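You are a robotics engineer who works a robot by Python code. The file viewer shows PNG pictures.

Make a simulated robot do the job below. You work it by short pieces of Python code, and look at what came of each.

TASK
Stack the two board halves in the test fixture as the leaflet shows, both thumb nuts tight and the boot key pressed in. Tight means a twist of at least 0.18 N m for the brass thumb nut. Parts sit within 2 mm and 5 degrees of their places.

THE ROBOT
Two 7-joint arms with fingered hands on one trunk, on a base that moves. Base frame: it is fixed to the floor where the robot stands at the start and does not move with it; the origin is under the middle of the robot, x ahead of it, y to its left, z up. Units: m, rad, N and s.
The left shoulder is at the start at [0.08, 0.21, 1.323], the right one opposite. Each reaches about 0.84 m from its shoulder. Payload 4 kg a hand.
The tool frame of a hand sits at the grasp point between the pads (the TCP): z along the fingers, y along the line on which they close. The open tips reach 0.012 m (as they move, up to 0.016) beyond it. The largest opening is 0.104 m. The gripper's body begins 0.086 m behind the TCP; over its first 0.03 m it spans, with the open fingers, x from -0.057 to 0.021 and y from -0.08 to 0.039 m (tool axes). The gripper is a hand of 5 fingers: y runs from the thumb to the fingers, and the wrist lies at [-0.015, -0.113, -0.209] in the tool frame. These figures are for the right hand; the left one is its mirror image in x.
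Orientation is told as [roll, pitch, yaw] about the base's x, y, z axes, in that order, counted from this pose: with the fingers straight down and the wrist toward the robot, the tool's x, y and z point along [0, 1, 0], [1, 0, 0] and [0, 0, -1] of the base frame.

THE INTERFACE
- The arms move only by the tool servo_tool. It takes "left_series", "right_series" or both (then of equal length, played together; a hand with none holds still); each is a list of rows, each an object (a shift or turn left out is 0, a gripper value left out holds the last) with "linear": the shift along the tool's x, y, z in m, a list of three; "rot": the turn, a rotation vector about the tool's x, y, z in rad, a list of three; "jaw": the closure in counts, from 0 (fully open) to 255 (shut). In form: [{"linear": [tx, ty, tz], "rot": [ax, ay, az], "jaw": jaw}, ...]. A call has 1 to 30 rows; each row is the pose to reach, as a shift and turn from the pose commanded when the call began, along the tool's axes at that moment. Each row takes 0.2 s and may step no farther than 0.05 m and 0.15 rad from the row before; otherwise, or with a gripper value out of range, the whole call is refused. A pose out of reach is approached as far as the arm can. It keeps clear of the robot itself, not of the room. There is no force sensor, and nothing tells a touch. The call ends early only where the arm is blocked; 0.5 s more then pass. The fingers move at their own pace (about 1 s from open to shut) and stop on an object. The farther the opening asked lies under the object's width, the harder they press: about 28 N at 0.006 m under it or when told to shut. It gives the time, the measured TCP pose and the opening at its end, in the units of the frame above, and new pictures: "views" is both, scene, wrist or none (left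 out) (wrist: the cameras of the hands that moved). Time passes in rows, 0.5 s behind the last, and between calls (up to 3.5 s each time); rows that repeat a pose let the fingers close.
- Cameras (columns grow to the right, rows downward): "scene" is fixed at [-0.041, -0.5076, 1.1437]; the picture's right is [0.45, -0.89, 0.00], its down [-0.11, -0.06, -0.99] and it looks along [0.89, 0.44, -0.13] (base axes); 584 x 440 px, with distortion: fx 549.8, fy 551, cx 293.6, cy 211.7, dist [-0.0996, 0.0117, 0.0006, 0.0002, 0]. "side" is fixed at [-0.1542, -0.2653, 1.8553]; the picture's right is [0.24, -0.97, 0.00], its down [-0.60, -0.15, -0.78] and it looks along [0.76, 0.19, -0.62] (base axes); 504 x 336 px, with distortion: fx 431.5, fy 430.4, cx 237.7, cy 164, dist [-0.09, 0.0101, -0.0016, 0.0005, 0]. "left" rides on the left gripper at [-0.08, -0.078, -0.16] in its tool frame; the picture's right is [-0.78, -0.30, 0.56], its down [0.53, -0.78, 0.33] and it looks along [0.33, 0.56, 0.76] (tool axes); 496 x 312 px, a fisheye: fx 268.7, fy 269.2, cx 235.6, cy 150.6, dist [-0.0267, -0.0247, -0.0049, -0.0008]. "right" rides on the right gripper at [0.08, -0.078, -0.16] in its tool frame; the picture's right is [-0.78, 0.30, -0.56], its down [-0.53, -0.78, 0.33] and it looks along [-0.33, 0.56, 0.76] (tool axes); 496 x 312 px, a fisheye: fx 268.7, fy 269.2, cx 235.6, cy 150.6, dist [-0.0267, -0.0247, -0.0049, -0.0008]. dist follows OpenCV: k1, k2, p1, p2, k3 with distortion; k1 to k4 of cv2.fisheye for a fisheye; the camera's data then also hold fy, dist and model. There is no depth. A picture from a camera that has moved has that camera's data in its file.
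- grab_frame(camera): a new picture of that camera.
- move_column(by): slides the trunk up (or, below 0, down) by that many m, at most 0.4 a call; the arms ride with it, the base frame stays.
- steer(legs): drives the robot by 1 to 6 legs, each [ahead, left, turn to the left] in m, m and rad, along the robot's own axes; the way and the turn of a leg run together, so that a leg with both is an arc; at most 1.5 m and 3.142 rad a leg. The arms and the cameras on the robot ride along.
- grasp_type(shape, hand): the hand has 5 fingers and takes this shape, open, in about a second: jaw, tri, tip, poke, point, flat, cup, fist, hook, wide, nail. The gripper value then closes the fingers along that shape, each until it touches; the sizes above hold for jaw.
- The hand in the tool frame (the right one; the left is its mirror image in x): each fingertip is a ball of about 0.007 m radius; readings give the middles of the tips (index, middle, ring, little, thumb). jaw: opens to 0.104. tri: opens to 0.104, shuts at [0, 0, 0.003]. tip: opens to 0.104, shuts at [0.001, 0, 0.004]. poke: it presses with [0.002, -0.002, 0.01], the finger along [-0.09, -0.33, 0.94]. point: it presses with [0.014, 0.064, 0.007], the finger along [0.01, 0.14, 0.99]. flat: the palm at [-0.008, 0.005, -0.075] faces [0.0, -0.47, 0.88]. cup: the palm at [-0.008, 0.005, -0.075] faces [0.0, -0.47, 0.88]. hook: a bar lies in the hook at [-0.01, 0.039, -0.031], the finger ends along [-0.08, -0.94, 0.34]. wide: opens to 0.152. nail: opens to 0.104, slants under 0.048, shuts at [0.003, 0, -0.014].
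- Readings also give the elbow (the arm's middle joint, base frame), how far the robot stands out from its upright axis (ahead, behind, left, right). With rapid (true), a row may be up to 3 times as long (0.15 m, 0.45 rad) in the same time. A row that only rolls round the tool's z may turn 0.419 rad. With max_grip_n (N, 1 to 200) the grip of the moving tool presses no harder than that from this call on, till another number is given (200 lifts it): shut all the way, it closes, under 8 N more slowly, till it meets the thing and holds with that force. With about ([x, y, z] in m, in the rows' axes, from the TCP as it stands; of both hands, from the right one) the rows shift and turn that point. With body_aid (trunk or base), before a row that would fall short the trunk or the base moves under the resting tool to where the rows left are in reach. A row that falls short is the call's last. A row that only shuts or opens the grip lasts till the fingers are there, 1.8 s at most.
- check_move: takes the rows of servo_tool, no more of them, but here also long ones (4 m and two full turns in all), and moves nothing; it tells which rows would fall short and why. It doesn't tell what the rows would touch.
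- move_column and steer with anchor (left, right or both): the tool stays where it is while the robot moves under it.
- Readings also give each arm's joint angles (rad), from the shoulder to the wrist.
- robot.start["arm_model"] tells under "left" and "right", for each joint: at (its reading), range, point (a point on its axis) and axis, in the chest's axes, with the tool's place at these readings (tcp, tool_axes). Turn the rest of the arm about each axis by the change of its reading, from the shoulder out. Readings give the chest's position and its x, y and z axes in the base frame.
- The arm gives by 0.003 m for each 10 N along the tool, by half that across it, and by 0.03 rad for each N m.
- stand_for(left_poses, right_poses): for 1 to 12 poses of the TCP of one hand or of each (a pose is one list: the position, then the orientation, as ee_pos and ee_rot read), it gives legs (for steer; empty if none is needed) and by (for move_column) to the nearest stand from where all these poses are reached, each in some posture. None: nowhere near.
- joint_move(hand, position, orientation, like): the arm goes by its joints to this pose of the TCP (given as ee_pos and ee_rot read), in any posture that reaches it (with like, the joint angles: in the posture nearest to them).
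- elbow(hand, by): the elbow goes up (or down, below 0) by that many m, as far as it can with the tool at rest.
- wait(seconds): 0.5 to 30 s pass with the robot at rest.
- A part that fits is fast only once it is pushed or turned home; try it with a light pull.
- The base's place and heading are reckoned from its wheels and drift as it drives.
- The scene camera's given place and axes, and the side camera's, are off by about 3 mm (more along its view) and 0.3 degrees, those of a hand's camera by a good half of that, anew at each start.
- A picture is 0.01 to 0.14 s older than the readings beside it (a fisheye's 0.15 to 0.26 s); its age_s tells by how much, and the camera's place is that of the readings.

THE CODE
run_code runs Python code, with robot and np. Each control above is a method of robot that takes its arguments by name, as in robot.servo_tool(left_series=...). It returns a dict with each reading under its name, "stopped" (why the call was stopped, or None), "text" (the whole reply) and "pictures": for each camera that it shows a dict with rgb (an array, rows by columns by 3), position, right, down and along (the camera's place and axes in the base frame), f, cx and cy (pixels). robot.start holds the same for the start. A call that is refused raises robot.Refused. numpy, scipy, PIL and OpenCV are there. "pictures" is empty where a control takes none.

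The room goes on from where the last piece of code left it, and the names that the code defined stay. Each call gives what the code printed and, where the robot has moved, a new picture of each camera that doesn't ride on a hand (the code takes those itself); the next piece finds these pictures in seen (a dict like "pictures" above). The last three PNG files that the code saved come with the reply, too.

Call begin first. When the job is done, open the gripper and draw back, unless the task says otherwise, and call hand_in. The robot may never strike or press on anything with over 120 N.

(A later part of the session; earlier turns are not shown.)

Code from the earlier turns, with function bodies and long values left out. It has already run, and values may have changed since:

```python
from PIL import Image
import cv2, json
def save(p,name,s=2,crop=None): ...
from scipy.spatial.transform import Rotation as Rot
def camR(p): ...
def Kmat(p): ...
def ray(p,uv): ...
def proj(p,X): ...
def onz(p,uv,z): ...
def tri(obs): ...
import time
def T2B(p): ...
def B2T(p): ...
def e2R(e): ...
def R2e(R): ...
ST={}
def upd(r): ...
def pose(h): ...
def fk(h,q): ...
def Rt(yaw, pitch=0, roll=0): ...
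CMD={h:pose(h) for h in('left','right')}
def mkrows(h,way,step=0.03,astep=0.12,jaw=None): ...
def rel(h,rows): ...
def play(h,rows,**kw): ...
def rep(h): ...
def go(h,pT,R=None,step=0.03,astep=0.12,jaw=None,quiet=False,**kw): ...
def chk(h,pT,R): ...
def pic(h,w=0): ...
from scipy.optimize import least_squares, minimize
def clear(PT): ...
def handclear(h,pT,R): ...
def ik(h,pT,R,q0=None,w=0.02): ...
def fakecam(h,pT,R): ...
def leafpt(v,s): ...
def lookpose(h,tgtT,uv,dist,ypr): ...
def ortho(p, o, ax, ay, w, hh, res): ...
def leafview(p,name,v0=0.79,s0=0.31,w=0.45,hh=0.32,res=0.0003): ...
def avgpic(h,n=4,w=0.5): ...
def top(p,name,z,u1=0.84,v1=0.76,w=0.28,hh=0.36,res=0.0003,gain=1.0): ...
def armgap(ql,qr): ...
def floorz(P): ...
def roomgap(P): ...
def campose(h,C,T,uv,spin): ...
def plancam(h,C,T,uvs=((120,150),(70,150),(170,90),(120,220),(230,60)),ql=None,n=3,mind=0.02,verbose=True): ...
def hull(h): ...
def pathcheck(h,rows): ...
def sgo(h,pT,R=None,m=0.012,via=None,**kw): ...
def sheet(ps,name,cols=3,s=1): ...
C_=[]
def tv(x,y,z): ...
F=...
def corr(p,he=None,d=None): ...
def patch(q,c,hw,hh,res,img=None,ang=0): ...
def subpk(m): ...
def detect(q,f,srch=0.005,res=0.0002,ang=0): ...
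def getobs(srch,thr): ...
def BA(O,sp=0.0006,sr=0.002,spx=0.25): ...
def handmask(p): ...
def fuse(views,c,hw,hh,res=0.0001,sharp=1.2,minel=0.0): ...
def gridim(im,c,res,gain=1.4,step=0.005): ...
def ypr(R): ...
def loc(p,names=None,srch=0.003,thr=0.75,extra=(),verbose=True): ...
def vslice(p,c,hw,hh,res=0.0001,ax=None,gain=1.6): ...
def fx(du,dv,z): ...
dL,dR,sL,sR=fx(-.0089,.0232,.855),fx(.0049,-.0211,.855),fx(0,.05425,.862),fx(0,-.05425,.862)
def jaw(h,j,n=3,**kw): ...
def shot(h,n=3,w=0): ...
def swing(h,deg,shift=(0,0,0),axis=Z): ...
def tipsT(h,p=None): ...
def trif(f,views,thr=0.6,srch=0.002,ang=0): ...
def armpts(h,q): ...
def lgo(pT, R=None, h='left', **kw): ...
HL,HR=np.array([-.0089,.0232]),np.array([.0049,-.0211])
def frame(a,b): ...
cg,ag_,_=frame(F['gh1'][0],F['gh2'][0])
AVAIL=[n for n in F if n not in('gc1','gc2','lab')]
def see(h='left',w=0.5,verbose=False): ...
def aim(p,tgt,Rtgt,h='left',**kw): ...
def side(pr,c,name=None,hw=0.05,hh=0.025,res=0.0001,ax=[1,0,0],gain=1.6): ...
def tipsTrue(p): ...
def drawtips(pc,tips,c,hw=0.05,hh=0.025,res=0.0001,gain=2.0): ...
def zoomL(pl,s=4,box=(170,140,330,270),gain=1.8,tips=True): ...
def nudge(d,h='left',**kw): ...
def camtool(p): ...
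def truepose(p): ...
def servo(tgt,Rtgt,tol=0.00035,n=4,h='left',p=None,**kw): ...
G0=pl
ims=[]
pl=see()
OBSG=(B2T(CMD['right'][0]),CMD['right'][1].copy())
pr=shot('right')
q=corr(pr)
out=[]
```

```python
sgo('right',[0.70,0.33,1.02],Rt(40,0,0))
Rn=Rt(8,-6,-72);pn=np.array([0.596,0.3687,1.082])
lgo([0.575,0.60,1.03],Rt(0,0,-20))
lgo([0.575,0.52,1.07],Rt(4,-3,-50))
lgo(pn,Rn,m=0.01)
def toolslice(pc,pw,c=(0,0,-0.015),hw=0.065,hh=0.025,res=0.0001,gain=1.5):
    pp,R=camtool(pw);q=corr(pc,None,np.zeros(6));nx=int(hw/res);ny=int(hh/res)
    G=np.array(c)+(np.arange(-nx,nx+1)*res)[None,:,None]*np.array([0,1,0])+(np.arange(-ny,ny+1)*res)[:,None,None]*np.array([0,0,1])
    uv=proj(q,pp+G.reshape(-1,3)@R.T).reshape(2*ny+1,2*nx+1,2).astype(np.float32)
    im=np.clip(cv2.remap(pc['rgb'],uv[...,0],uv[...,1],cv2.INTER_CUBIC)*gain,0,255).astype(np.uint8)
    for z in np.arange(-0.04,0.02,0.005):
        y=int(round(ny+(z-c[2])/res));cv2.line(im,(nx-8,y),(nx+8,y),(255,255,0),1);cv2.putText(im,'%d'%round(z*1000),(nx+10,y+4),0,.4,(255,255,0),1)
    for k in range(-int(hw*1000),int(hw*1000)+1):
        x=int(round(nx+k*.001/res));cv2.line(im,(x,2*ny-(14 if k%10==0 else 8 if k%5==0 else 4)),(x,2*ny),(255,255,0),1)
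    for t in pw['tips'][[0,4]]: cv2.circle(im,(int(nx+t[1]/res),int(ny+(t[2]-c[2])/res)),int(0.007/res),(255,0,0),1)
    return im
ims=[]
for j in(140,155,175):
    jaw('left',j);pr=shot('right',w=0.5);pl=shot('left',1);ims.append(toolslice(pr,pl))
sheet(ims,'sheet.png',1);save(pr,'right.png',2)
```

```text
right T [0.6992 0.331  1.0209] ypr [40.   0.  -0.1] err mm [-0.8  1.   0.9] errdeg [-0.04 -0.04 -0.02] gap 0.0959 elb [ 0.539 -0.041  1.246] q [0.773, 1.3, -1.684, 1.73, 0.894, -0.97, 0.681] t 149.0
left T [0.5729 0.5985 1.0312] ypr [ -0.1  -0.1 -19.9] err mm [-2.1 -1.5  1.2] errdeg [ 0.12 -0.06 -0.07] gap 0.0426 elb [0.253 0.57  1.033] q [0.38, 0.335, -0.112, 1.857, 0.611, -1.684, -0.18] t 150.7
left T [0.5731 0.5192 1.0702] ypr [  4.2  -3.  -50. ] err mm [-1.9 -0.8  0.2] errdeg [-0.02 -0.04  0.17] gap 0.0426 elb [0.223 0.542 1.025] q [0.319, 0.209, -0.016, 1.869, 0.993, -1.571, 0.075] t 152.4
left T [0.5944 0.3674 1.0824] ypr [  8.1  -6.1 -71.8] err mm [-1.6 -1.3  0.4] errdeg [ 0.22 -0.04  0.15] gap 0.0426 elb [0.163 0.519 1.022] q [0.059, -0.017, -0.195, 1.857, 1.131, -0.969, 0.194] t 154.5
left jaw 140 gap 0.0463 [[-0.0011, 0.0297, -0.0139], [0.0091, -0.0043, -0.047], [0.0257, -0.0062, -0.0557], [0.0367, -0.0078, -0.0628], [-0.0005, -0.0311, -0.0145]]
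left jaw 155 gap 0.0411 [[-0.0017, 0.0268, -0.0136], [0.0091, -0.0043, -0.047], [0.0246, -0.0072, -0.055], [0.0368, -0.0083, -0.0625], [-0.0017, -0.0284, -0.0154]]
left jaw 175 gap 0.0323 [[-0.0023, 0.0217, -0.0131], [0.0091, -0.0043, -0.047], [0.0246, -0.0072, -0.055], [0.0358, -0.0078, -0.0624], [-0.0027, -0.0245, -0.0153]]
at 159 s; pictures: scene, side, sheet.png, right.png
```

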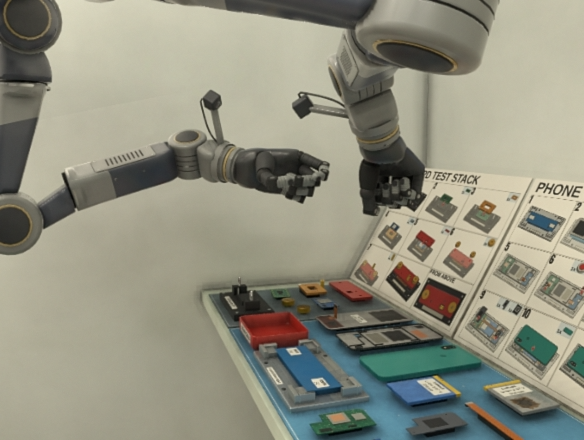

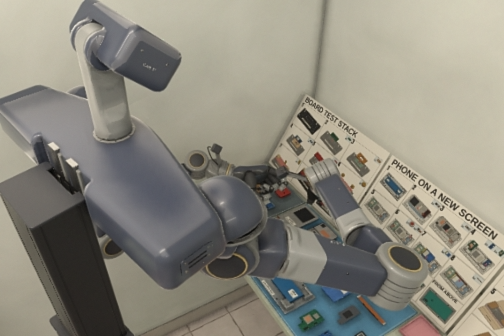

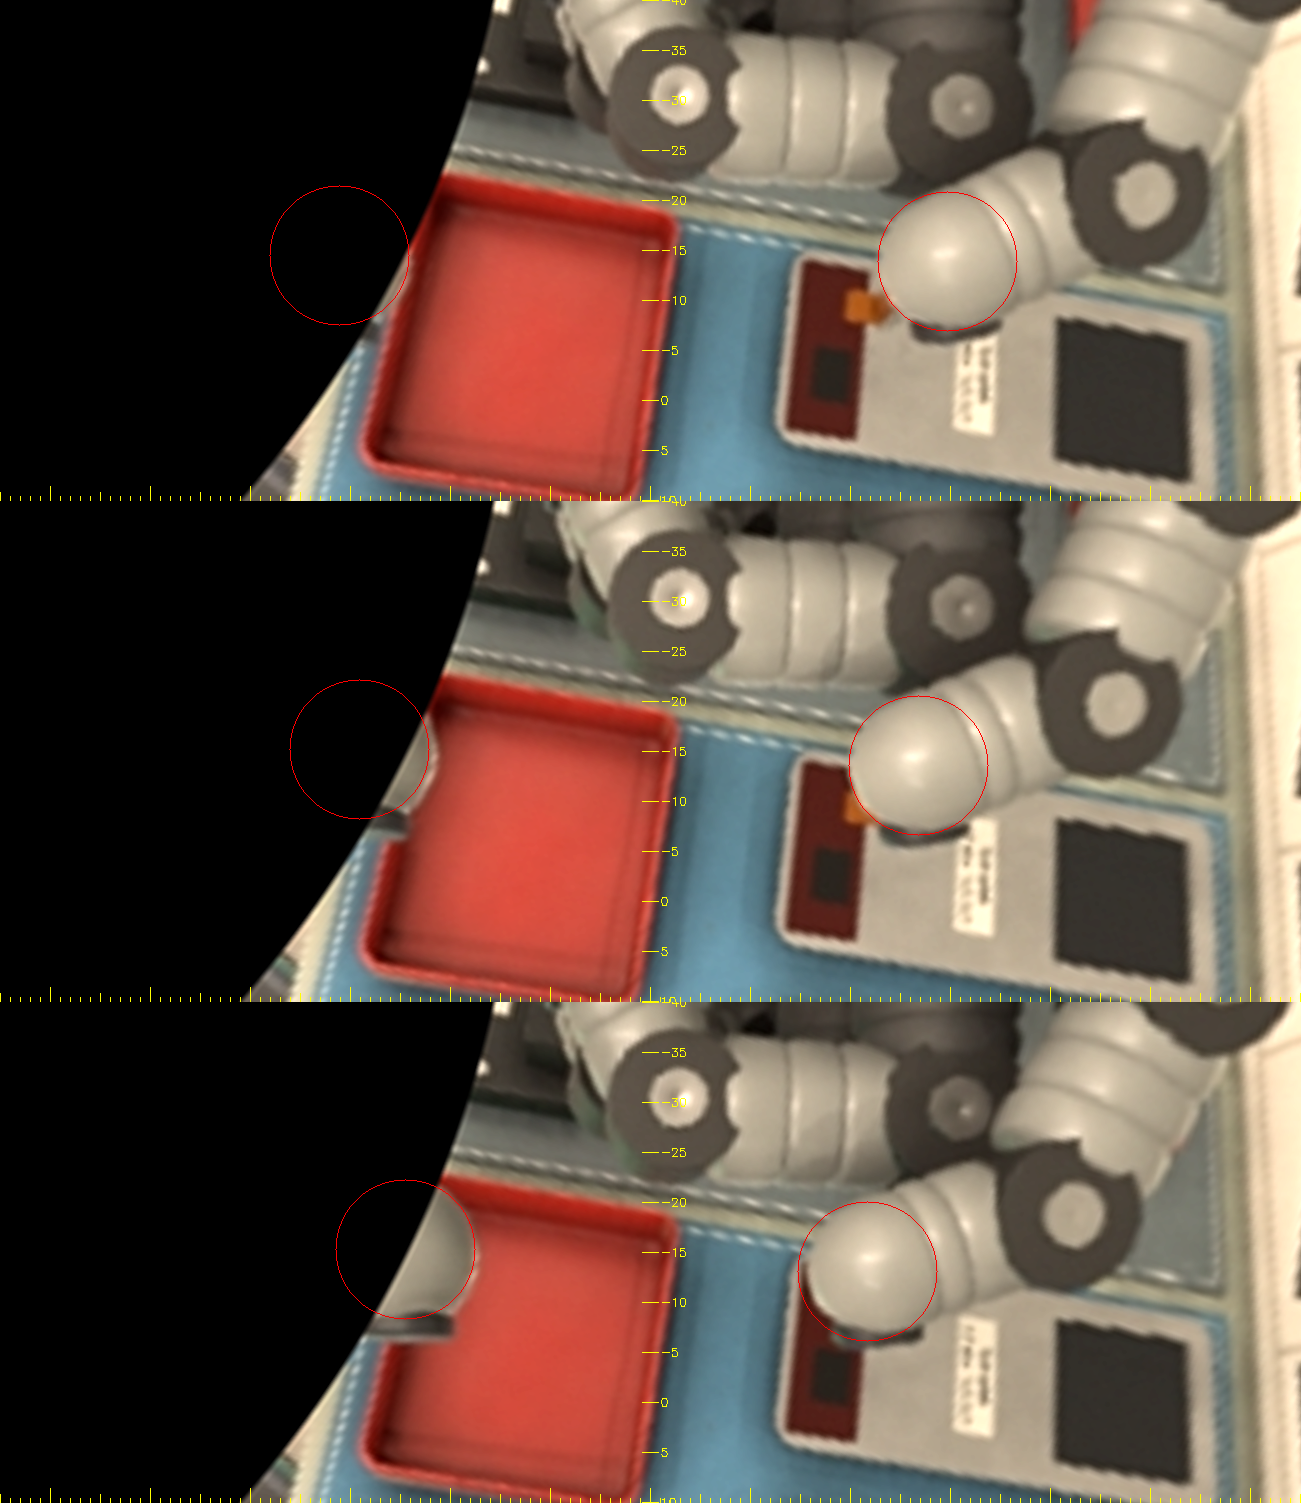

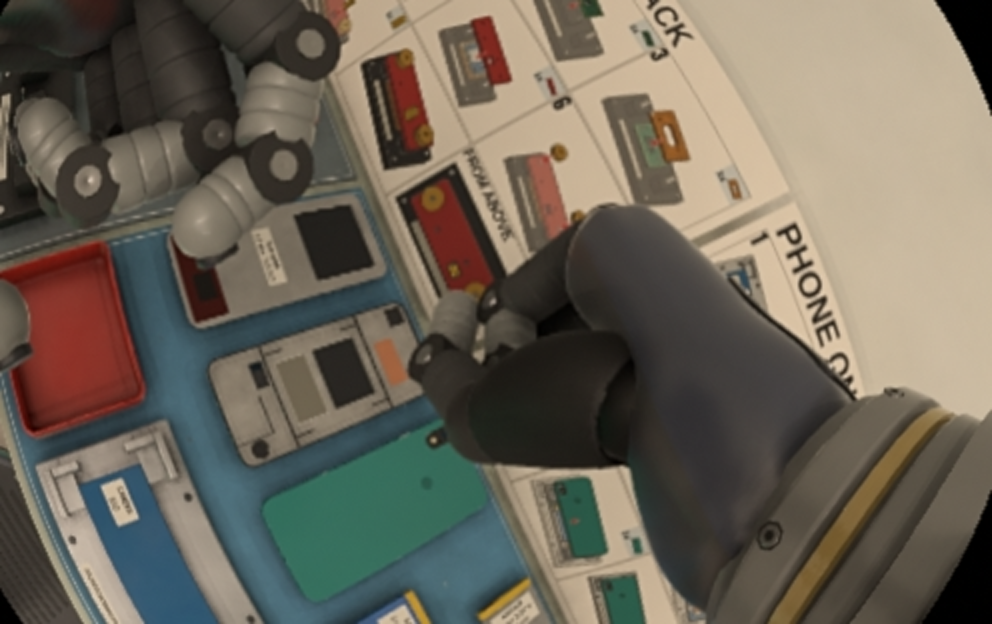

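```python
Rc=CMD['left'][1]
lgo(B2T(CMD['left'][0]+Rc@np.array([0,0.035,0.012])),Rt(12,-12,-72),m=0.0)
ims=[]
for j in(150,165,185):
    jaw('left',j);pr=shot('right',w=0.5);pl=shot('left',1);ims.append(toolslice(pr,pl,hh=0.02))
sheet(ims,'sheet.png',1);save(pr,'right.png',2)
```

```text
left T [0.6314 0.363  1.0813] ypr [ 12.1 -11.6 -72. ] err mm [-1.1  0.7 -0.7] errdeg [-0.04  0.37  0.09] gap 0.0323 elb [0.176 0.524 1.02 ] q [0.019, 0.037, -0.232, 1.763, 1.164, -0.784, 0.101] t 161.2
left jaw 150 gap 0.0417 [[-0.0012, 0.0279, -0.0127], [0.0091, -0.0043, -0.047], [0.0246, -0.0072, -0.055], [0.0358, -0.0078, -0.0624], [-0.0009, -0.0295, -0.0146]]
left jaw 165 gap 0.0362 [[-0.0011, 0.0262, -0.014], [0.0091, -0.0043, -0.047], [0.0246, -0.0072, -0.055], [0.037, -0.0084, -0.0609], [-0.0008, -0.0265, -0.0135]]
left jaw 185 gap 0.028 [[-0.0023, 0.0215, -0.0137], [0.0088, -0.0039, -0.0481], [0.0246, -0.0072, -0.055], [0.0362, -0.0081, -0.0622], [-0.0017, -0.0216, -0.0146]]
at 166 s; pictures: scene, side, sheet.png, right.png
```

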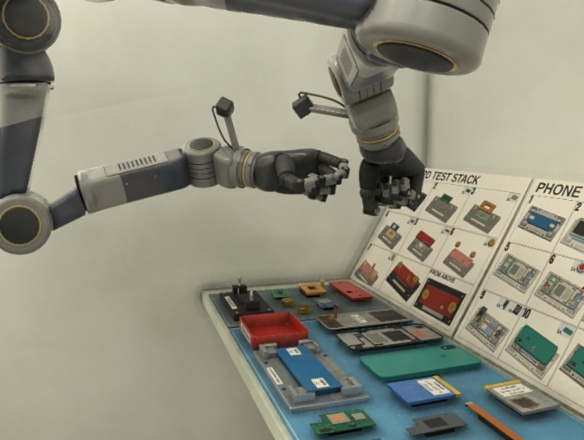

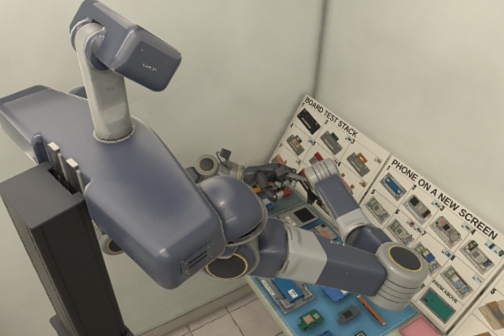

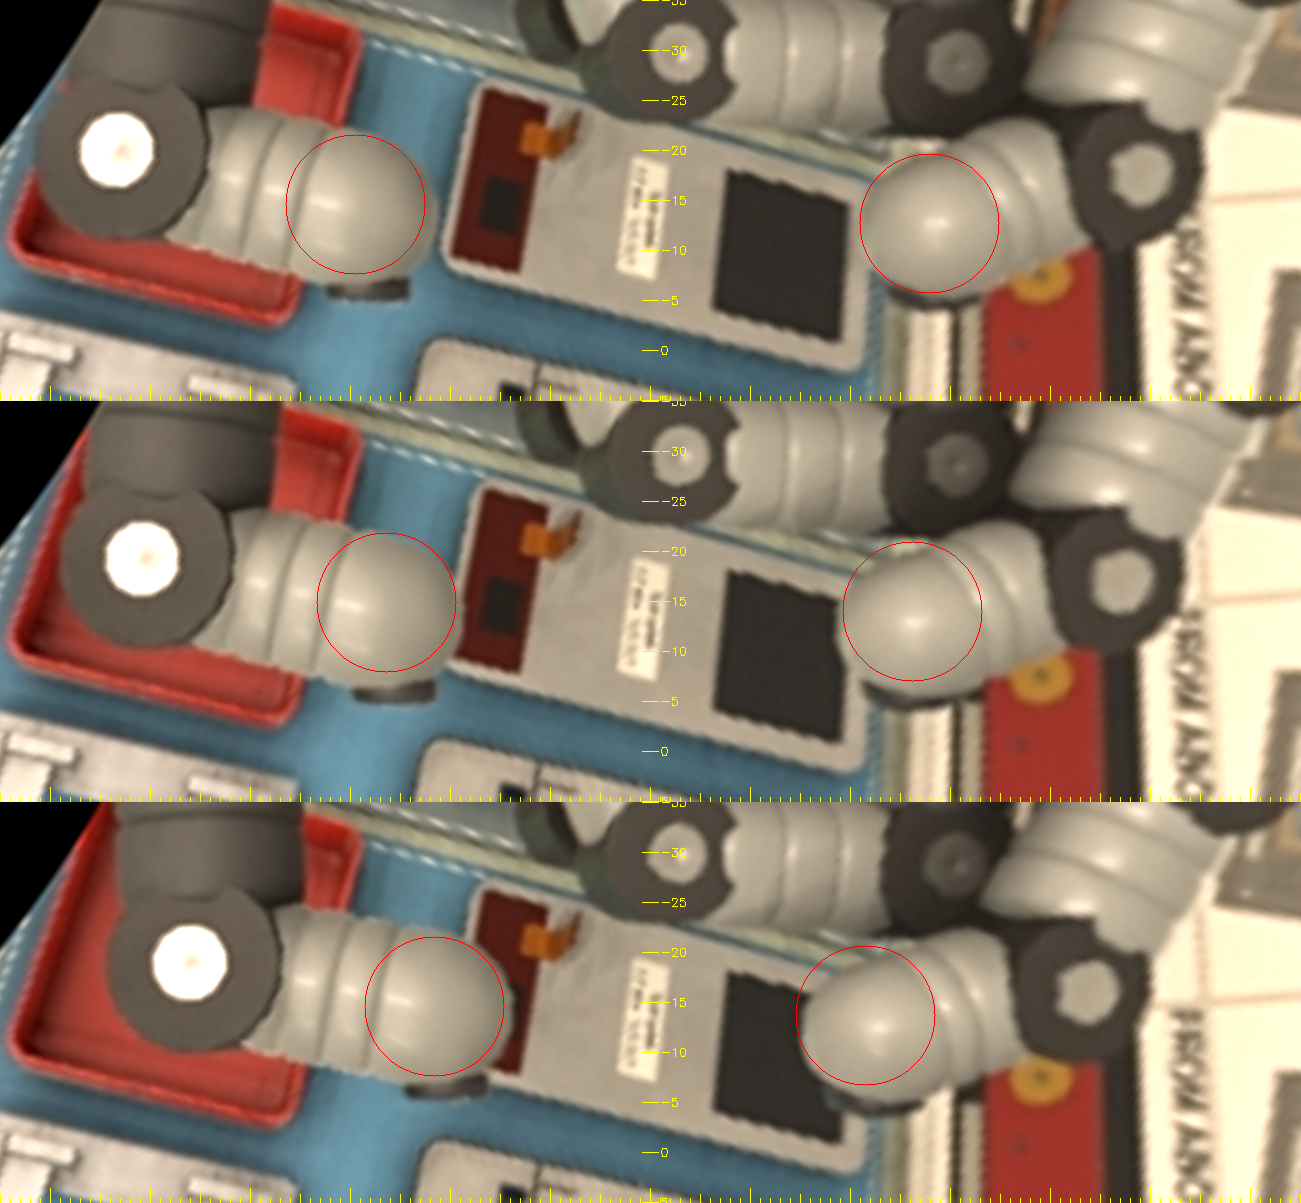

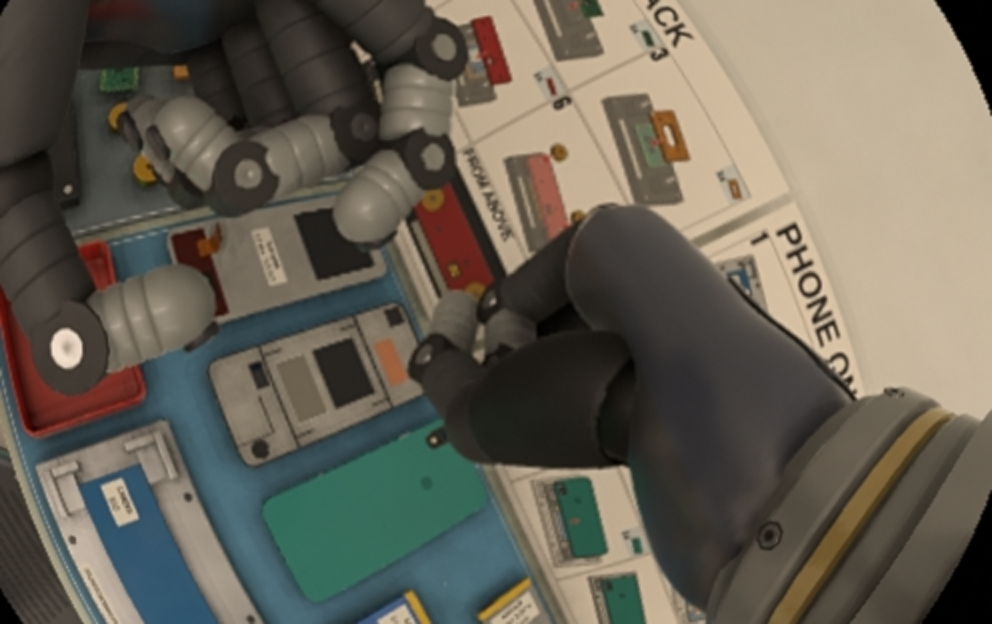

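```python
lgo([0.575,0.52,1.07],Rt(4,-3,-50),m=0)
lgo([0.60,0.62,1.0],Rt(0,0,0))
jaw('left',160)
lgo([0.6435,0.673,0.90],Rt(0))
sgo('right',*OBSG,via=[([0.72,0.48,1.0],Rt(110,-15,-55))],m=-0.005)
pl=see();aim(pl,np.array([0.643,0.672,0.84]),Rt(0),step=0.008);pl=see();pr=see('right',0)
print(tipsTrue(pl)[[0,4]],pl['tips'][[0,4]])
Image.fromarray(drawtips(pr,tipsTrue(pl)[[0,4]],np.array([0.643,0.672,0.845]),hw=0.065,gain=1.7)).save('side.png')
a=gridim(patch(corr(pl),[0.642,0.672,0.8334],0.045,0.035,0.0001),[0.642,0.672],0.0001);Image.fromarray(a).save('top.png')
```

```text
left T [0.5742 0.5204 1.0717] ypr [  4.2  -3.1 -50.2] err mm [-0.8  0.4  1.7] errdeg [-0.18 -0.11  0.16] gap 0.0286 elb [0.227 0.543 1.023] q [0.316, 0.213, -0.01, 1.862, 0.998, -1.573, 0.07] t 169.1
left T [0.5992 0.6197 0.9994] ypr [-0.1  0.1  0.1] err mm [-0.8 -0.3 -0.6] errdeg [ 0.11  0.11 -0.12] gap 0.0286 elb [0.25  0.564 1.032] q [0.29, 0.318, -0.218, 1.833, 0.257, -1.517, -0.253] t 171.4
left jaw 160 gap 0.0401 [[-0.002, 0.0265, -0.0134], [0.009, -0.0041, -0.0479], [0.0246, -0.0072, -0.055], [0.0362, -0.0081, -0.0622], [-0.0021, -0.0282, -0.0148]]
left T [0.6426 0.6723 0.9006] ypr [-0.1  0.1  0. ] err mm [-0.9 -0.7  0.6] errdeg [ 0.    0.06 -0.07] gap 0.0401 elb [0.257 0.571 1.034] q [0.332, 0.36, -0.182, 1.408, 0.328, -1.168, -0.44] t 174.3
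right T [0.7122 0.5701 0.9491] ypr [134.8 -24.9 -65.8] err mm [-0.4  0.3  0.8] errdeg [-0.2   0.09 -0.15] gap 0.0959 elb [0.519 0.116 1.115] q [0.166, 0.824, -1.407, 0.689, -0.15, 0.764, -0.058] t 178.1
  seen left [642.87 673.17 900.79] [-0.  0.  0.] cmd-true [ 0.63 -0.17 -0.79]
left T [0.6432 0.6717 0.839 ] ypr [-0.1 -0.1  0. ] err mm [-0.4 -0.1 -0.2] errdeg [ 0.03 -0.02 -0.15] gap 0.0401 elb [0.251 0.564 1.032] q [0.325, 0.323, -0.182, 1.244, 0.354, -0.977, -0.508] t 180.8
  seen left [642.96 672.14 839.13] [-0.   0.1  0.1] cmd-true [ 0.67 -0.31  0.09]
  seen right [711.81 569.66 949.13] [134.6 -25.1 -65.7] cmd-true [ 0.77  0.12 -0.83]
[[0.6695 0.6701 0.8525]
 [0.6148 0.67   0.8539]] [[-0.002   0.0265 -0.0134]
 [-0.0021 -0.0282 -0.0148]]
at 181 s; pictures: scene, side, side.png, top.png
```

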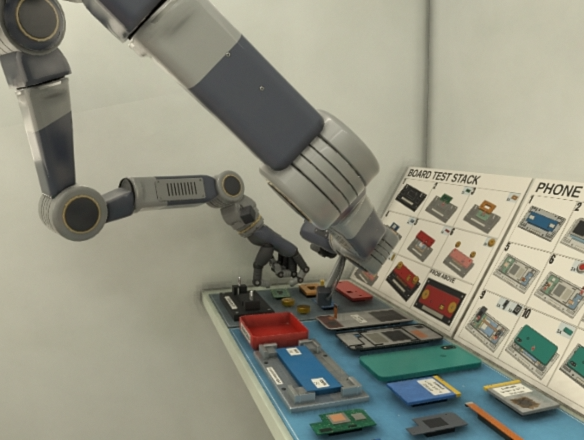

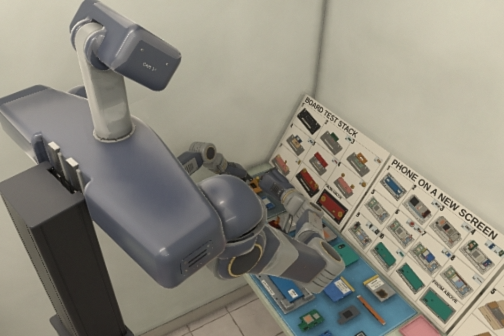

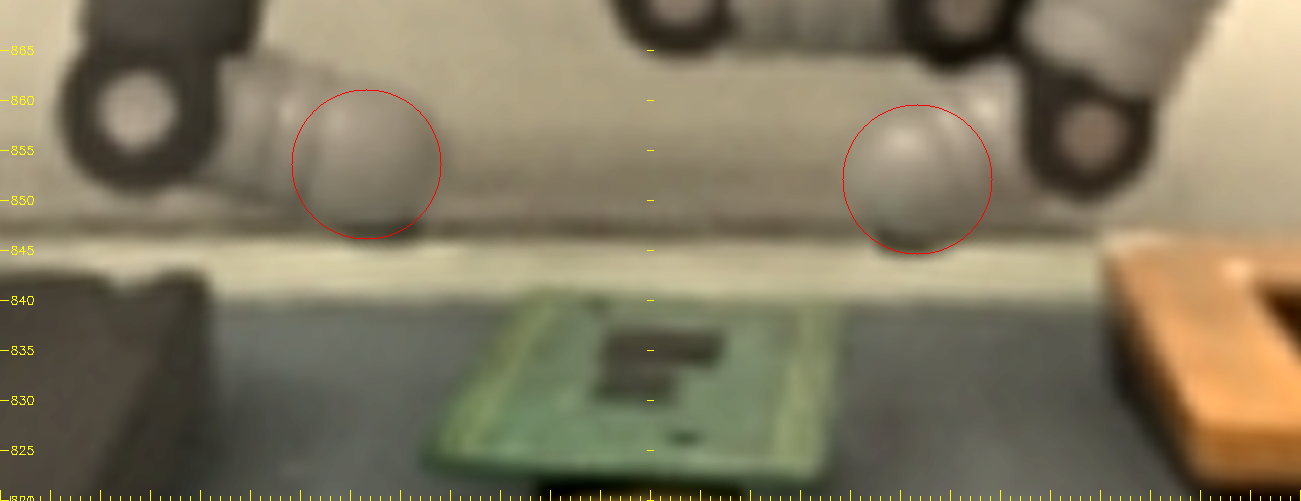

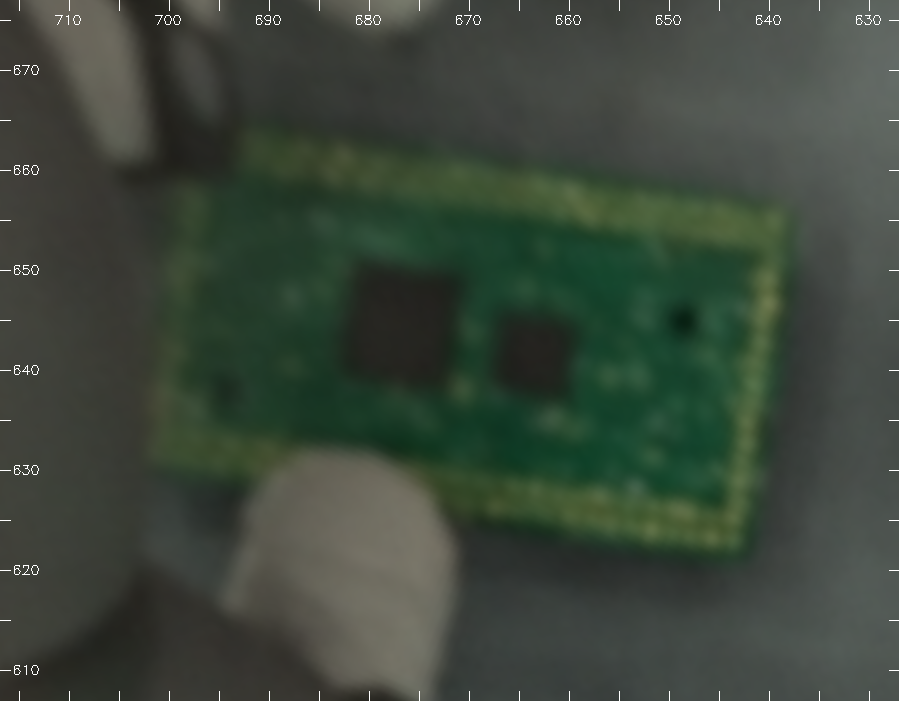

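```python
PART={}
def mkpart(name,a,b,size,views):
    c,ang,_=frame(F[a][0],F[b][0]);res=0.0005;hw,hh=size[0]/2+0.0025,size[1]/2+0.0025
    acc=0;W=0
    for p in views:
        q=corr(p);d=T2B(c)-q['position'];r=np.linalg.norm(d);ce=-d[2]/r
        im=patch(q,c,hw,hh,res,ang=np.radians(ang));m=patch(q,c,hw,hh,res,handmask(p),ang=np.radians(ang))>0.99
        if m.mean()<0.98 or ce<0.8: continue
        im=im/im.mean()*100;w=(ce**3/r)**3;acc=acc+im*w;W+=w
    im=acc/W;ny,nx=(np.array(im.shape[:2])-1)//2
    X,Y=np.meshgrid(np.arange(-nx,nx+1)*res,np.arange(-ny,ny+1)*res)
    P=np.c_[-Y.ravel(),-X.ravel(),0*X.ravel()]
    PART[name]=dict(P=P,T=im.reshape(-1,3),size=size,inner=(abs(P[:,1])<size[0]/2-0.0012)&(abs(P[:,0])<size[1]/2-0.0012),c=c.copy(),R=Rot.from_euler('z',ang,degrees=True).as_matrix(),im=im)
for n,a,b,s in(('green','gh1','gh2',(.062,.036)),('orange','oh1','oh2',(.071,.046)),('blue','bh1','bh2',(.062,.036)),('cover','ch4','ch3',(.1325,.046))): mkpart(n,a,b,s,C_)
def chans(c): return np.c_[c.mean(1),c[:,1]-(c[:,0]+c[:,2])/2,c[:,0]-c[:,2]]
def fingermask(p,grow=1.0):
    # thumb, palm and index as seen by the hand's own camera
    m=np.ones((312,496),np.float32)
    if p['h']!='left': return handmask(p)
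    q=corr(p);t,R=truepose(p);tp=p['tips']
    def ball(x,r):
        X=T2B(t)+R@x;uv=proj(q,X);cv2.circle(m,(int(round(uv[0])),int(round(uv[1]))),int(269*r*grow/np.linalg.norm(X-q['position'])+2),0,-1)
    def caps(a,b,r0,r1):
        for s in np.linspace(0,1,12): ball(a+(b-a)*s,r0+(r1-r0)*s)
    nail=tp[4][2]<-0.008
    k=tp[4]+(np.array([0,-0.0245,-0.0055]) if nail else np.array([0,-0.010,-0.019]));caps(tp[4],k,0.008,0.009)
    caps(k,np.array([0.002,-0.046 if nail else -0.04,-0.058]),0.0095,0.014);caps(np.array([0.002,-0.046 if nail else -0.04,-0.058]),np.array([0.005,-0.035,-0.085]),0.016,0.016)
    for i in range(4):
        if tp[i][2]>-0.03: k=tp[i]+(np.array([0,0.019,-0.004]) if nail else np.array([0,0.009,-0.013]));caps(tp[i],k,0.0075,0.008);caps(k,k+[0,0.005,-0.025],0.008,0.008)
        else: caps(tp[i],tp[i]+[0,0.007,0.016],0.0075,0.008);caps(tp[i]+[0,0.007,0.016],tp[i]+[0,0.035,0.016],0.008,0.008)
    return m
def track(name,pics,c,R,free=(1,1,1,1,1,1),blurs=(2.0,0.7,0),prior=(0.002,0.1)):
    pt=PART[name];free=np.array(free,bool);c=np.array(c,float)
    for bl in blurs:
        D=[]
        for p in pics:
            q=corr(p);img=p['rgbf'].astype(np.float32);T=pt['im'].astype(np.float32)
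            if p['h']=='right': img=cv2.GaussianBlur(img,(0,0),0.5)
            if bl: img=cv2.GaussianBlur(img,(0,0),bl);T=cv2.GaussianBlur(T,(0,0),bl*0.00072/0.0005)
            uv=proj(q,T2B(c+pt['P']@R.T));mk=p.get('mask')
            mk=fingermask(p) if mk is None else mk
            ok=map_coordinates(mk,[uv[:,1],uv[:,0]],order=1,cval=0)>0.99
            D.append((q,[spline_filter(img[...,k]) for k in range(3)],ok,chans(T.reshape(-1,3))[ok],pt['inner'][ok]))
        def ps(x):
            y=np.zeros(6);y[free]=x;return c+y[:3],Rot.from_rotvec(y[3:]*30).as_matrix()@R
        def f(x):
            cc,RR=ps(x);out=[]
            for q,img,ok,T,inn in D:
                uv=proj(q,T2B(cc+pt['P'][ok]@RR.T));I=chans(np.array([map_coordinates(i,[uv[:,1],uv[:,0]],order=3,prefilter=False,mode='nearest') for i in img]).T)
                Pk=pt['P'][ok]*30
                for k in range(3):
                    s=inn if k==0 else np.ones(len(T),bool)
                    A=np.c_[T[s],T[s,k]*Pk[s,0],T[s,k]*Pk[s,1],np.ones(s.sum())]
                    out.append(I[s,k]-A@np.linalg.lstsq(A,I[s,k],rcond=None)[0])
            return np.concatenate(out)
        s=least_squares(f,np.zeros(free.sum()),x_scale=1e-3,loss='cauchy',f_scale=4.0,diff_step=None,jac=lambda x:np.array([(f(x+e*2e-5)-f(x-e*2e-5))/4e-5 for e in np.eye(len(x))]).T,max_nfev=15,xtol=1e-4,ftol=1e-4)
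        c,R=ps(s.x)
    print(' ',name,(c*1000).round(2),'ypr',Rot.from_matrix(R).as_euler('xyz',degrees=True)[::-1].round(2),'rms',np.median(abs(s.fun)).round(2))
    return c,R
from scipy.ndimage import map_coordinates,spline_filter
def Rz(a): return Rot.from_euler('z',a,degrees=True).as_matrix()
def overlay(p,name,c,R,s=4,box=None,gain=1.8,extra=None):
    q=corr(p);sz=PART[name]['size'];uv0=proj(q,T2B(c))
    if box is None: box=[int(max(0,uv0[0]-80)),int(max(0,uv0[1]-65))];box+=[box[0]+160,box[1]+130]
    im=cv2.resize(p['rgb'][box[1]:box[3],box[0]:box[2]],None,fx=s,fy=s,interpolation=cv2.INTER_CUBIC);im=np.clip(im*gain,0,255).astype(np.uint8)
    def line(P,col): cv2.polylines(im,[np.int32(((proj(q,T2B(P))-box[:2]+.5)*s-.5)*16)],False,col,1,cv2.LINE_AA,4)
    cs=np.array([[1,1],[1,-1],[-1,-1],[-1,1],[1,1]])*[sz[1]/2,sz[0]/2]
    line(c+np.concatenate([np.c_[np.linspace(a,b,8),np.zeros(8)] for a,b in zip(cs,cs[1:])])@R.T,(255,0,255))
    th=np.linspace(0,6.3,16)
    for hh_ in(HL,HR): line(c+np.c_[hh_[0]+.0016*np.cos(th),hh_[1]+.0016*np.sin(th),0*th]@R.T,(255,0,255))
    for d in(dL,dR): line(np.array([[d[0],d[1],0.845],[d[0],d[1],0.8585]]),(0,255,255))
    return im
t0=time.time()
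cG,RG=track('green',[pl],[0.6428,0.6698,0.8334],Rz(-8),(1,1,0,0,0,1))
track('green',[pl],cG,RG,blurs=(0,));track('green',[G0],PART['green']['c'],PART['green']['R'],blurs=(0,));track('blue',[G0],PART['blue']['c'],PART['blue']['R'],blurs=(0,))
print(time.time()-t0)
sheet([overlay(pl,'green',cG,RG),np.uint8(pl['rgb']*(0.4+0.6*fingermask(pl))[...,None])],'sheet.png',2)
```

```text
green [643.11 670.26 833.4 ] ypr [-8.38  0.    0.  ] rms 1.24
  green [643.75 670.77 831.98] ypr [-8.52 -0.81 -0.36] rms 1.23
  green [642.6  672.76 831.99] ypr [ 1.25 -0.61 -2.44] rms 1.39
  blue [708.29 579.99 833.22] ypr [-0.35 -0.55  0.32] rms 0.83
7.688532829284668
at 181 s; pictures: sheet.png
```

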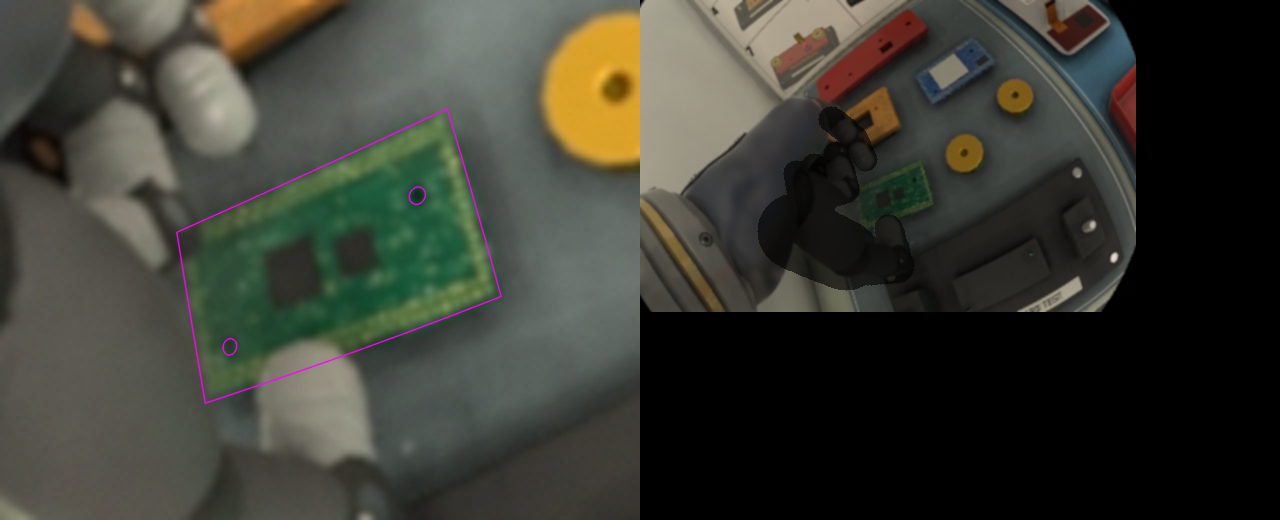

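```python
nudge([0,0,55],step=0.012)
sgo('right',OBSG[0]+[0.0,-0.16,0.01],OBSG[1],m=-0.005)
upd(robot.grasp_type(shape='tri',hand='left'));jaw('left',135)
cG,RG=track('green',[pl],[0.6428,0.6698,0.8331],Rz(-8.4),(1,1,0,0,0,1),blurs=(0,))
lgo([cG[0]+0.0015,cG[1],0.855],Rt(-8.4),step=0.01)
tg=np.array([cG[0]+0.001,cG[1]+0.0003,0.8372])
pl=servo(tg,Rt(-8.4),tol=0.0008)
jaw('left',156)
pl=see();ims=[zoomL(pl)]
lgo(B2T(CMD['left'][0]),Rt(25),astep=0.05);pl=see();ims.append(zoomL(pl))
sheet(ims,'sheet.png',2)
```

```text
left T [0.6411 0.6728 0.8947] ypr [-0.   0.   0.1] err mm [-2.5  1.   0.5] errdeg [ 0.14  0.03 -0.04] gap 0.0401 elb [0.258 0.568 1.035] q [0.325, 0.347, -0.178, 1.401, 0.325, -1.148, -0.445] t 182.9
right T [0.7114 0.4101 0.9589] ypr [134.6 -24.9 -65.7] err mm [-1.1  0.3  0.6] errdeg [-0.27  0.16 -0.22] gap 0.0959 elb [ 0.478 -0.014  1.118] q [0.792, 0.815, -1.686, 1.031, -0.33, 0.901, 0.063] t 184.6
left jaw 135 gap 0.0488 [[-0.0091, 0.0313, 0.0044], [0.0091, 0.0325, 0.0039], [0.0246, -0.0072, -0.055], [0.0369, -0.0086, -0.0613], [-0.0002, -0.0323, 0.0028]]
  green [643.24 670.35 833.1 ] ypr [-8.35  0.    0.  ] rms 1.25
left T [0.6429 0.6708 0.8554] ypr [-8.4  0.  -0.1] err mm [-1.9  0.4  0.4] errdeg [-0.11  0.02 -0.03] gap 0.0488 elb [0.262 0.576 1.036] q [0.353, 0.367, -0.182, 1.246, 0.456, -1.077, -0.679] t 188.7
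  seen left [644.04 670.04 855.51] [-8.4  0.1 -0.1] cmd-true [ 0.7   0.31 -0.51]
left T [0.6439 0.6721 0.838 ] ypr [-8.3  0.1 -0.1] err mm [-1.   1.2  1.3] errdeg [-0.21  0.17  0.19] gap 0.0488 elb [0.259 0.573 1.036] q [0.351, 0.36, -0.18, 1.192, 0.468, -1.025, -0.709] t 190.4
  seen left [643.38 670.25 837.35] [-8.3  0.1 -0.1] cmd-true [ 1.56  0.72 -0.66]
left T [0.6436 0.6705 0.8358] ypr [-8.3  0.1 -0.1] err mm [-2.2 -0.9 -0.7] errdeg [-0.28  0.25  0.27] gap 0.0488 elb [0.258 0.575 1.035] q [0.349, 0.363, -0.18, 1.187, 0.468, -1.021, -0.709] t 191.4
  seen left [644.36 670.41 836.86] [-8.3  0.1 -0.1] cmd-true [ 1.45  0.97 -0.32]
left jaw 156 gap 0.0389 [[-0.0097, 0.0269, 0.0042], [0.0083, 0.0264, 0.0047], [0.0246, -0.0067, -0.056], [0.0365, -0.0079, -0.0621], [0.0006, -0.0289, 0.0026]]
  seen left [644.3  670.42 836.71] [-8.3  0.1 -0.1] cmd-true [ 1.5   0.96 -0.17]
left T [0.6451 0.6714 0.8374] ypr [25.   0.   0.1] err mm [-0.7  0.1  0.9] errdeg [0.1  0.05 0.03] gap 0.0393 elb [0.243 0.55  1.027] q [0.169, 0.276, -0.143, 1.295, -0.07, -0.927, 0.178] t 196.7
  seen left [644.78 670.79 837.51] [24.9 -0.   0.2] cmd-true [ 1.02  0.59 -0.97]
at 197 s; pictures: scene, side, sheet.png
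```

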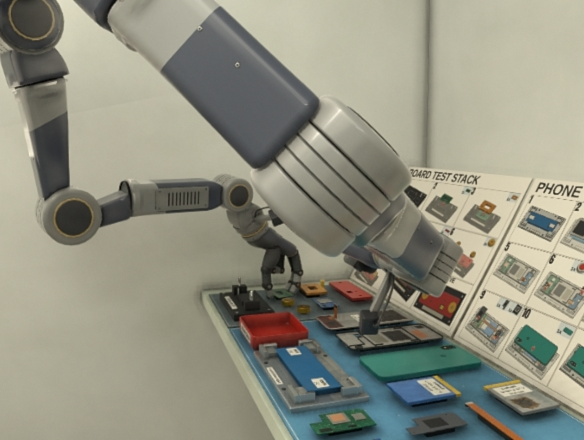

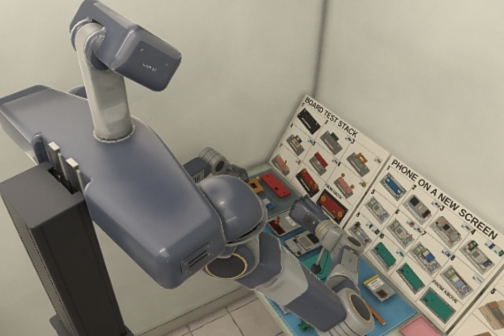

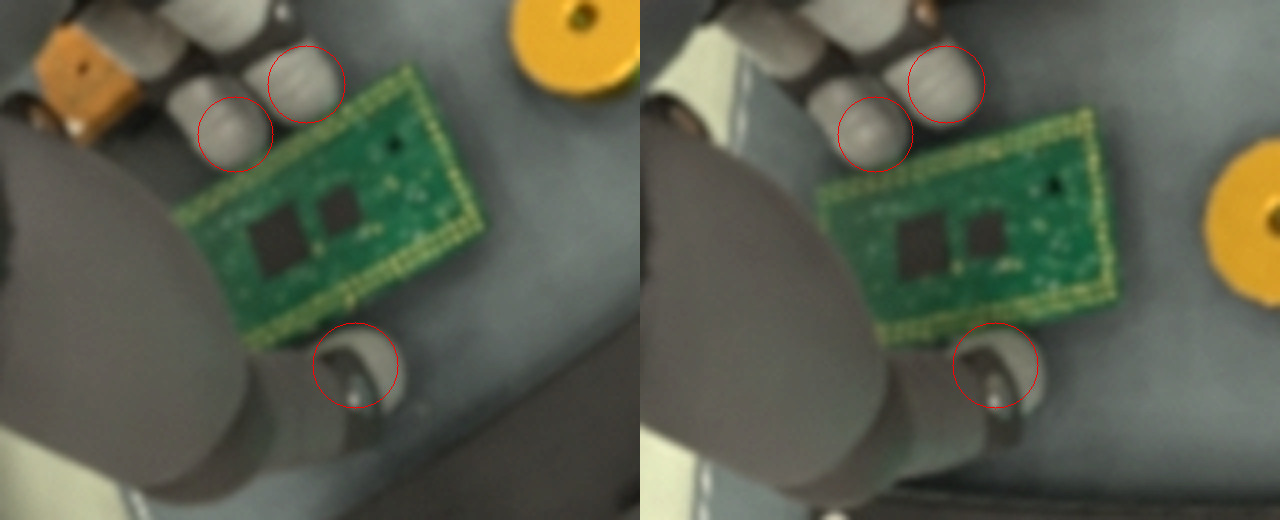

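```python
cG,RG=track('green',[pl],cG,Rz(7),(1,1,0,0,0,1),blurs=(2,0))
lgo(B2T(CMD['left'][0])+[-0.0015,0,0],Rt(44),astep=0.05);pl=see();ims=[zoomL(pl)]
cG,RG=track('green',[pl],cG,Rz(26),(1,1,0,0,0,1),blurs=(2,0))
lgo(B2T(CMD['left'][0]),Rt(60),astep=0.05);pl=see();ims.append(zoomL(pl))
cG,RG=track('green',[pl],cG,Rz(42),(1,1,0,0,0,1),blurs=(2,0))
lgo(B2T(CMD['left'][0]),Rt(48),astep=0.05);jaw('left',135)
nudge([0,0,45],step=0.01);pl=see()
cG,RG=track('green',[pl],cG,RG,(1,1,0,0,0,1),blurs=(2,0));ims.append(overlay(pl,'green',cG,RG))
ims.append(top(corr(pl),None,0.8335,u1=0.72,v1=0.75,w=0.19,hh=0.15,gain=1.6))
sheet(ims,'sheet.png',2)
```

```text
green [643.07 670.2  833.1 ] ypr [8.7 0.  0. ] rms 1.4
left T [0.6429 0.6705 0.8366] ypr [43.8  0.2  0.1] err mm [-1.4 -0.9  0.1] errdeg [-0.08  0.24 -0.18] gap 0.0403 elb [0.253 0.546 1.028] q [0.058, 0.298, -0.129, 1.267, -0.347, -1.033, 0.677] t 199.1
  seen left [643.63 671.13 836.72] [43.7  0.2  0.2] cmd-true [ 0.67  0.25 -0.18]
  green [642.3  670.37 833.1 ] ypr [25.06  0.    0.  ] rms 1.38
left T [0.6419 0.6723 0.8384] ypr [60.  -0.3  0.2] err mm [-2.4  0.9  1.9] errdeg [ 0.36  0.06 -0.02] gap 0.04 elb [0.272 0.543 1.032] q [-0.026, 0.356, -0.119, 1.194, -0.511, -1.175, 1.042] t 201.2
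  seen left [643.41 672.88 837.59] [59.9 -0.2  0.2] cmd-true [ 0.89 -1.5  -1.05]
  green [642.13 671.75 833.1 ] ypr [42.99  0.    0.  ] rms 1.4
left T [0.6404 0.6738 0.8372] ypr [48.9  0.   0.3] err mm [-3.9  2.5  0.7] errdeg [0.19 0.21 0.92] gap 0.0399 elb [0.257 0.543 1.029] q [0.031, 0.309, -0.122, 1.253, -0.41, -1.072, 0.791] t 203.4
left jaw 135 gap 0.049 [[-0.0094, 0.032, 0.0034], [0.0082, 0.0321, 0.0036], [0.0246, -0.0067, -0.056], [0.0365, -0.0079, -0.0621], [-0.0008, -0.0324, 0.0035]]
left T [0.6433 0.6715 0.8812] ypr [48.3 -0.1 -0. ] err mm [-1.   0.1 -0.3] errdeg [ 0.09 -0.08  0.35] gap 0.049 elb [0.263 0.548 1.032] q [0.065, 0.328, -0.166, 1.381, -0.367, -1.203, 0.735] t 205.8
  seen left [643.04 671.09 881.31] [48.2  0.   0.1] cmd-true [1.26 0.29 0.23]
  green [642.19 671.72 833.1 ] ypr [43.35  0.    0.  ] rms 0.8
at 206 s; pictures: scene, side, sheet.png
```

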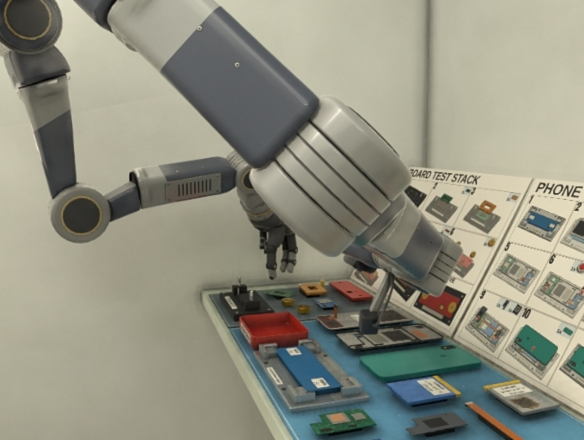

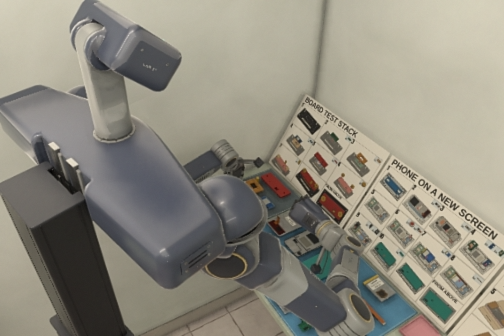

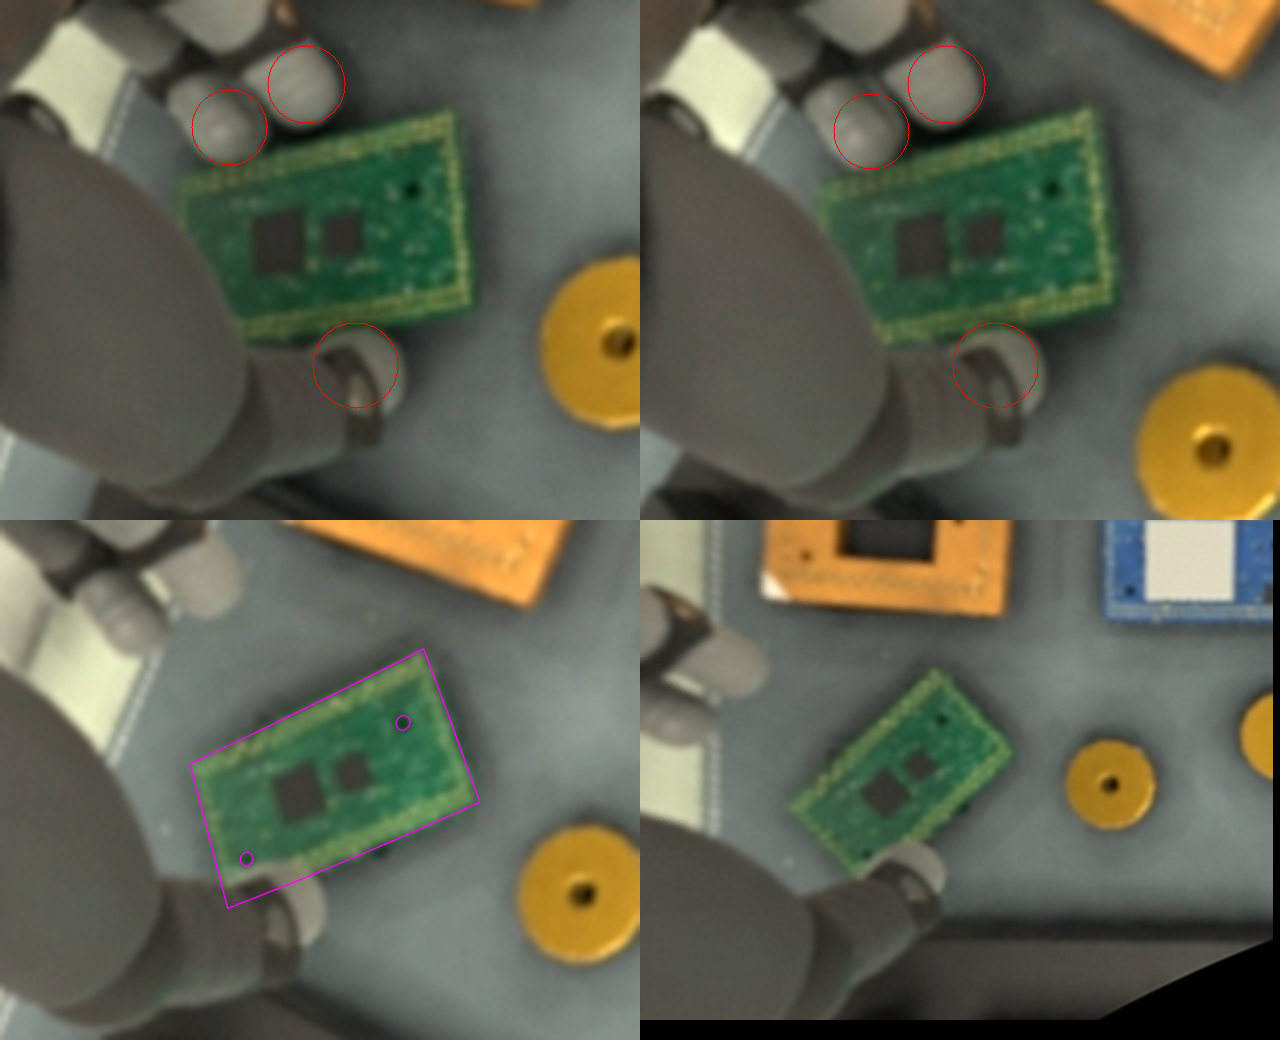

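```python
for n in('oh1','oh2','ow'): AVAIL.remove(n)
upd(robot.grasp_type(shape='nail',hand='left'));jaw('left',160)
pl=see(verbose=True)
cO,RO=track('orange',[pl],PART['orange']['c'],Rz(-3),(1,1,0,0,0,1))
sheet([top(corr(p),None,0.8335,u1=0.80,v1=0.75,w=0.19,hh=0.2,gain=1.6) for p in(C_[7],pl)],'sheet.png',2)
```

```text
left jaw 160 gap 0.0393 [[-0.002, 0.0273, -0.0132], [0.0088, -0.0035, -0.0471], [0.0255, -0.0072, -0.0552], [0.0354, -0.0079, -0.0614], [-0.0012, -0.0277, -0.015]]
loc left [-0.33 -0.04 -0.58] [-0.01  0.03 -0.09] {'nA': 0.19, 'nB': 0.03, 'bs': 0.04, 'ch1': 0.15, 'ch2': 0.07, 'ch3': 0.14, 'cw': 0.13, 'bh1': 0.13, 'bh2': 0.18, 'ch4': 0.02}
  seen left [643.04 671.08 881.17] [48.2  0.   0.1] cmd-true [1.27 0.29 0.37]
  orange [715.66 674.16 836.92] ypr [-4.01  0.    0.  ] rms 0.95
at 210 s; pictures: scene, side, sheet.png
```

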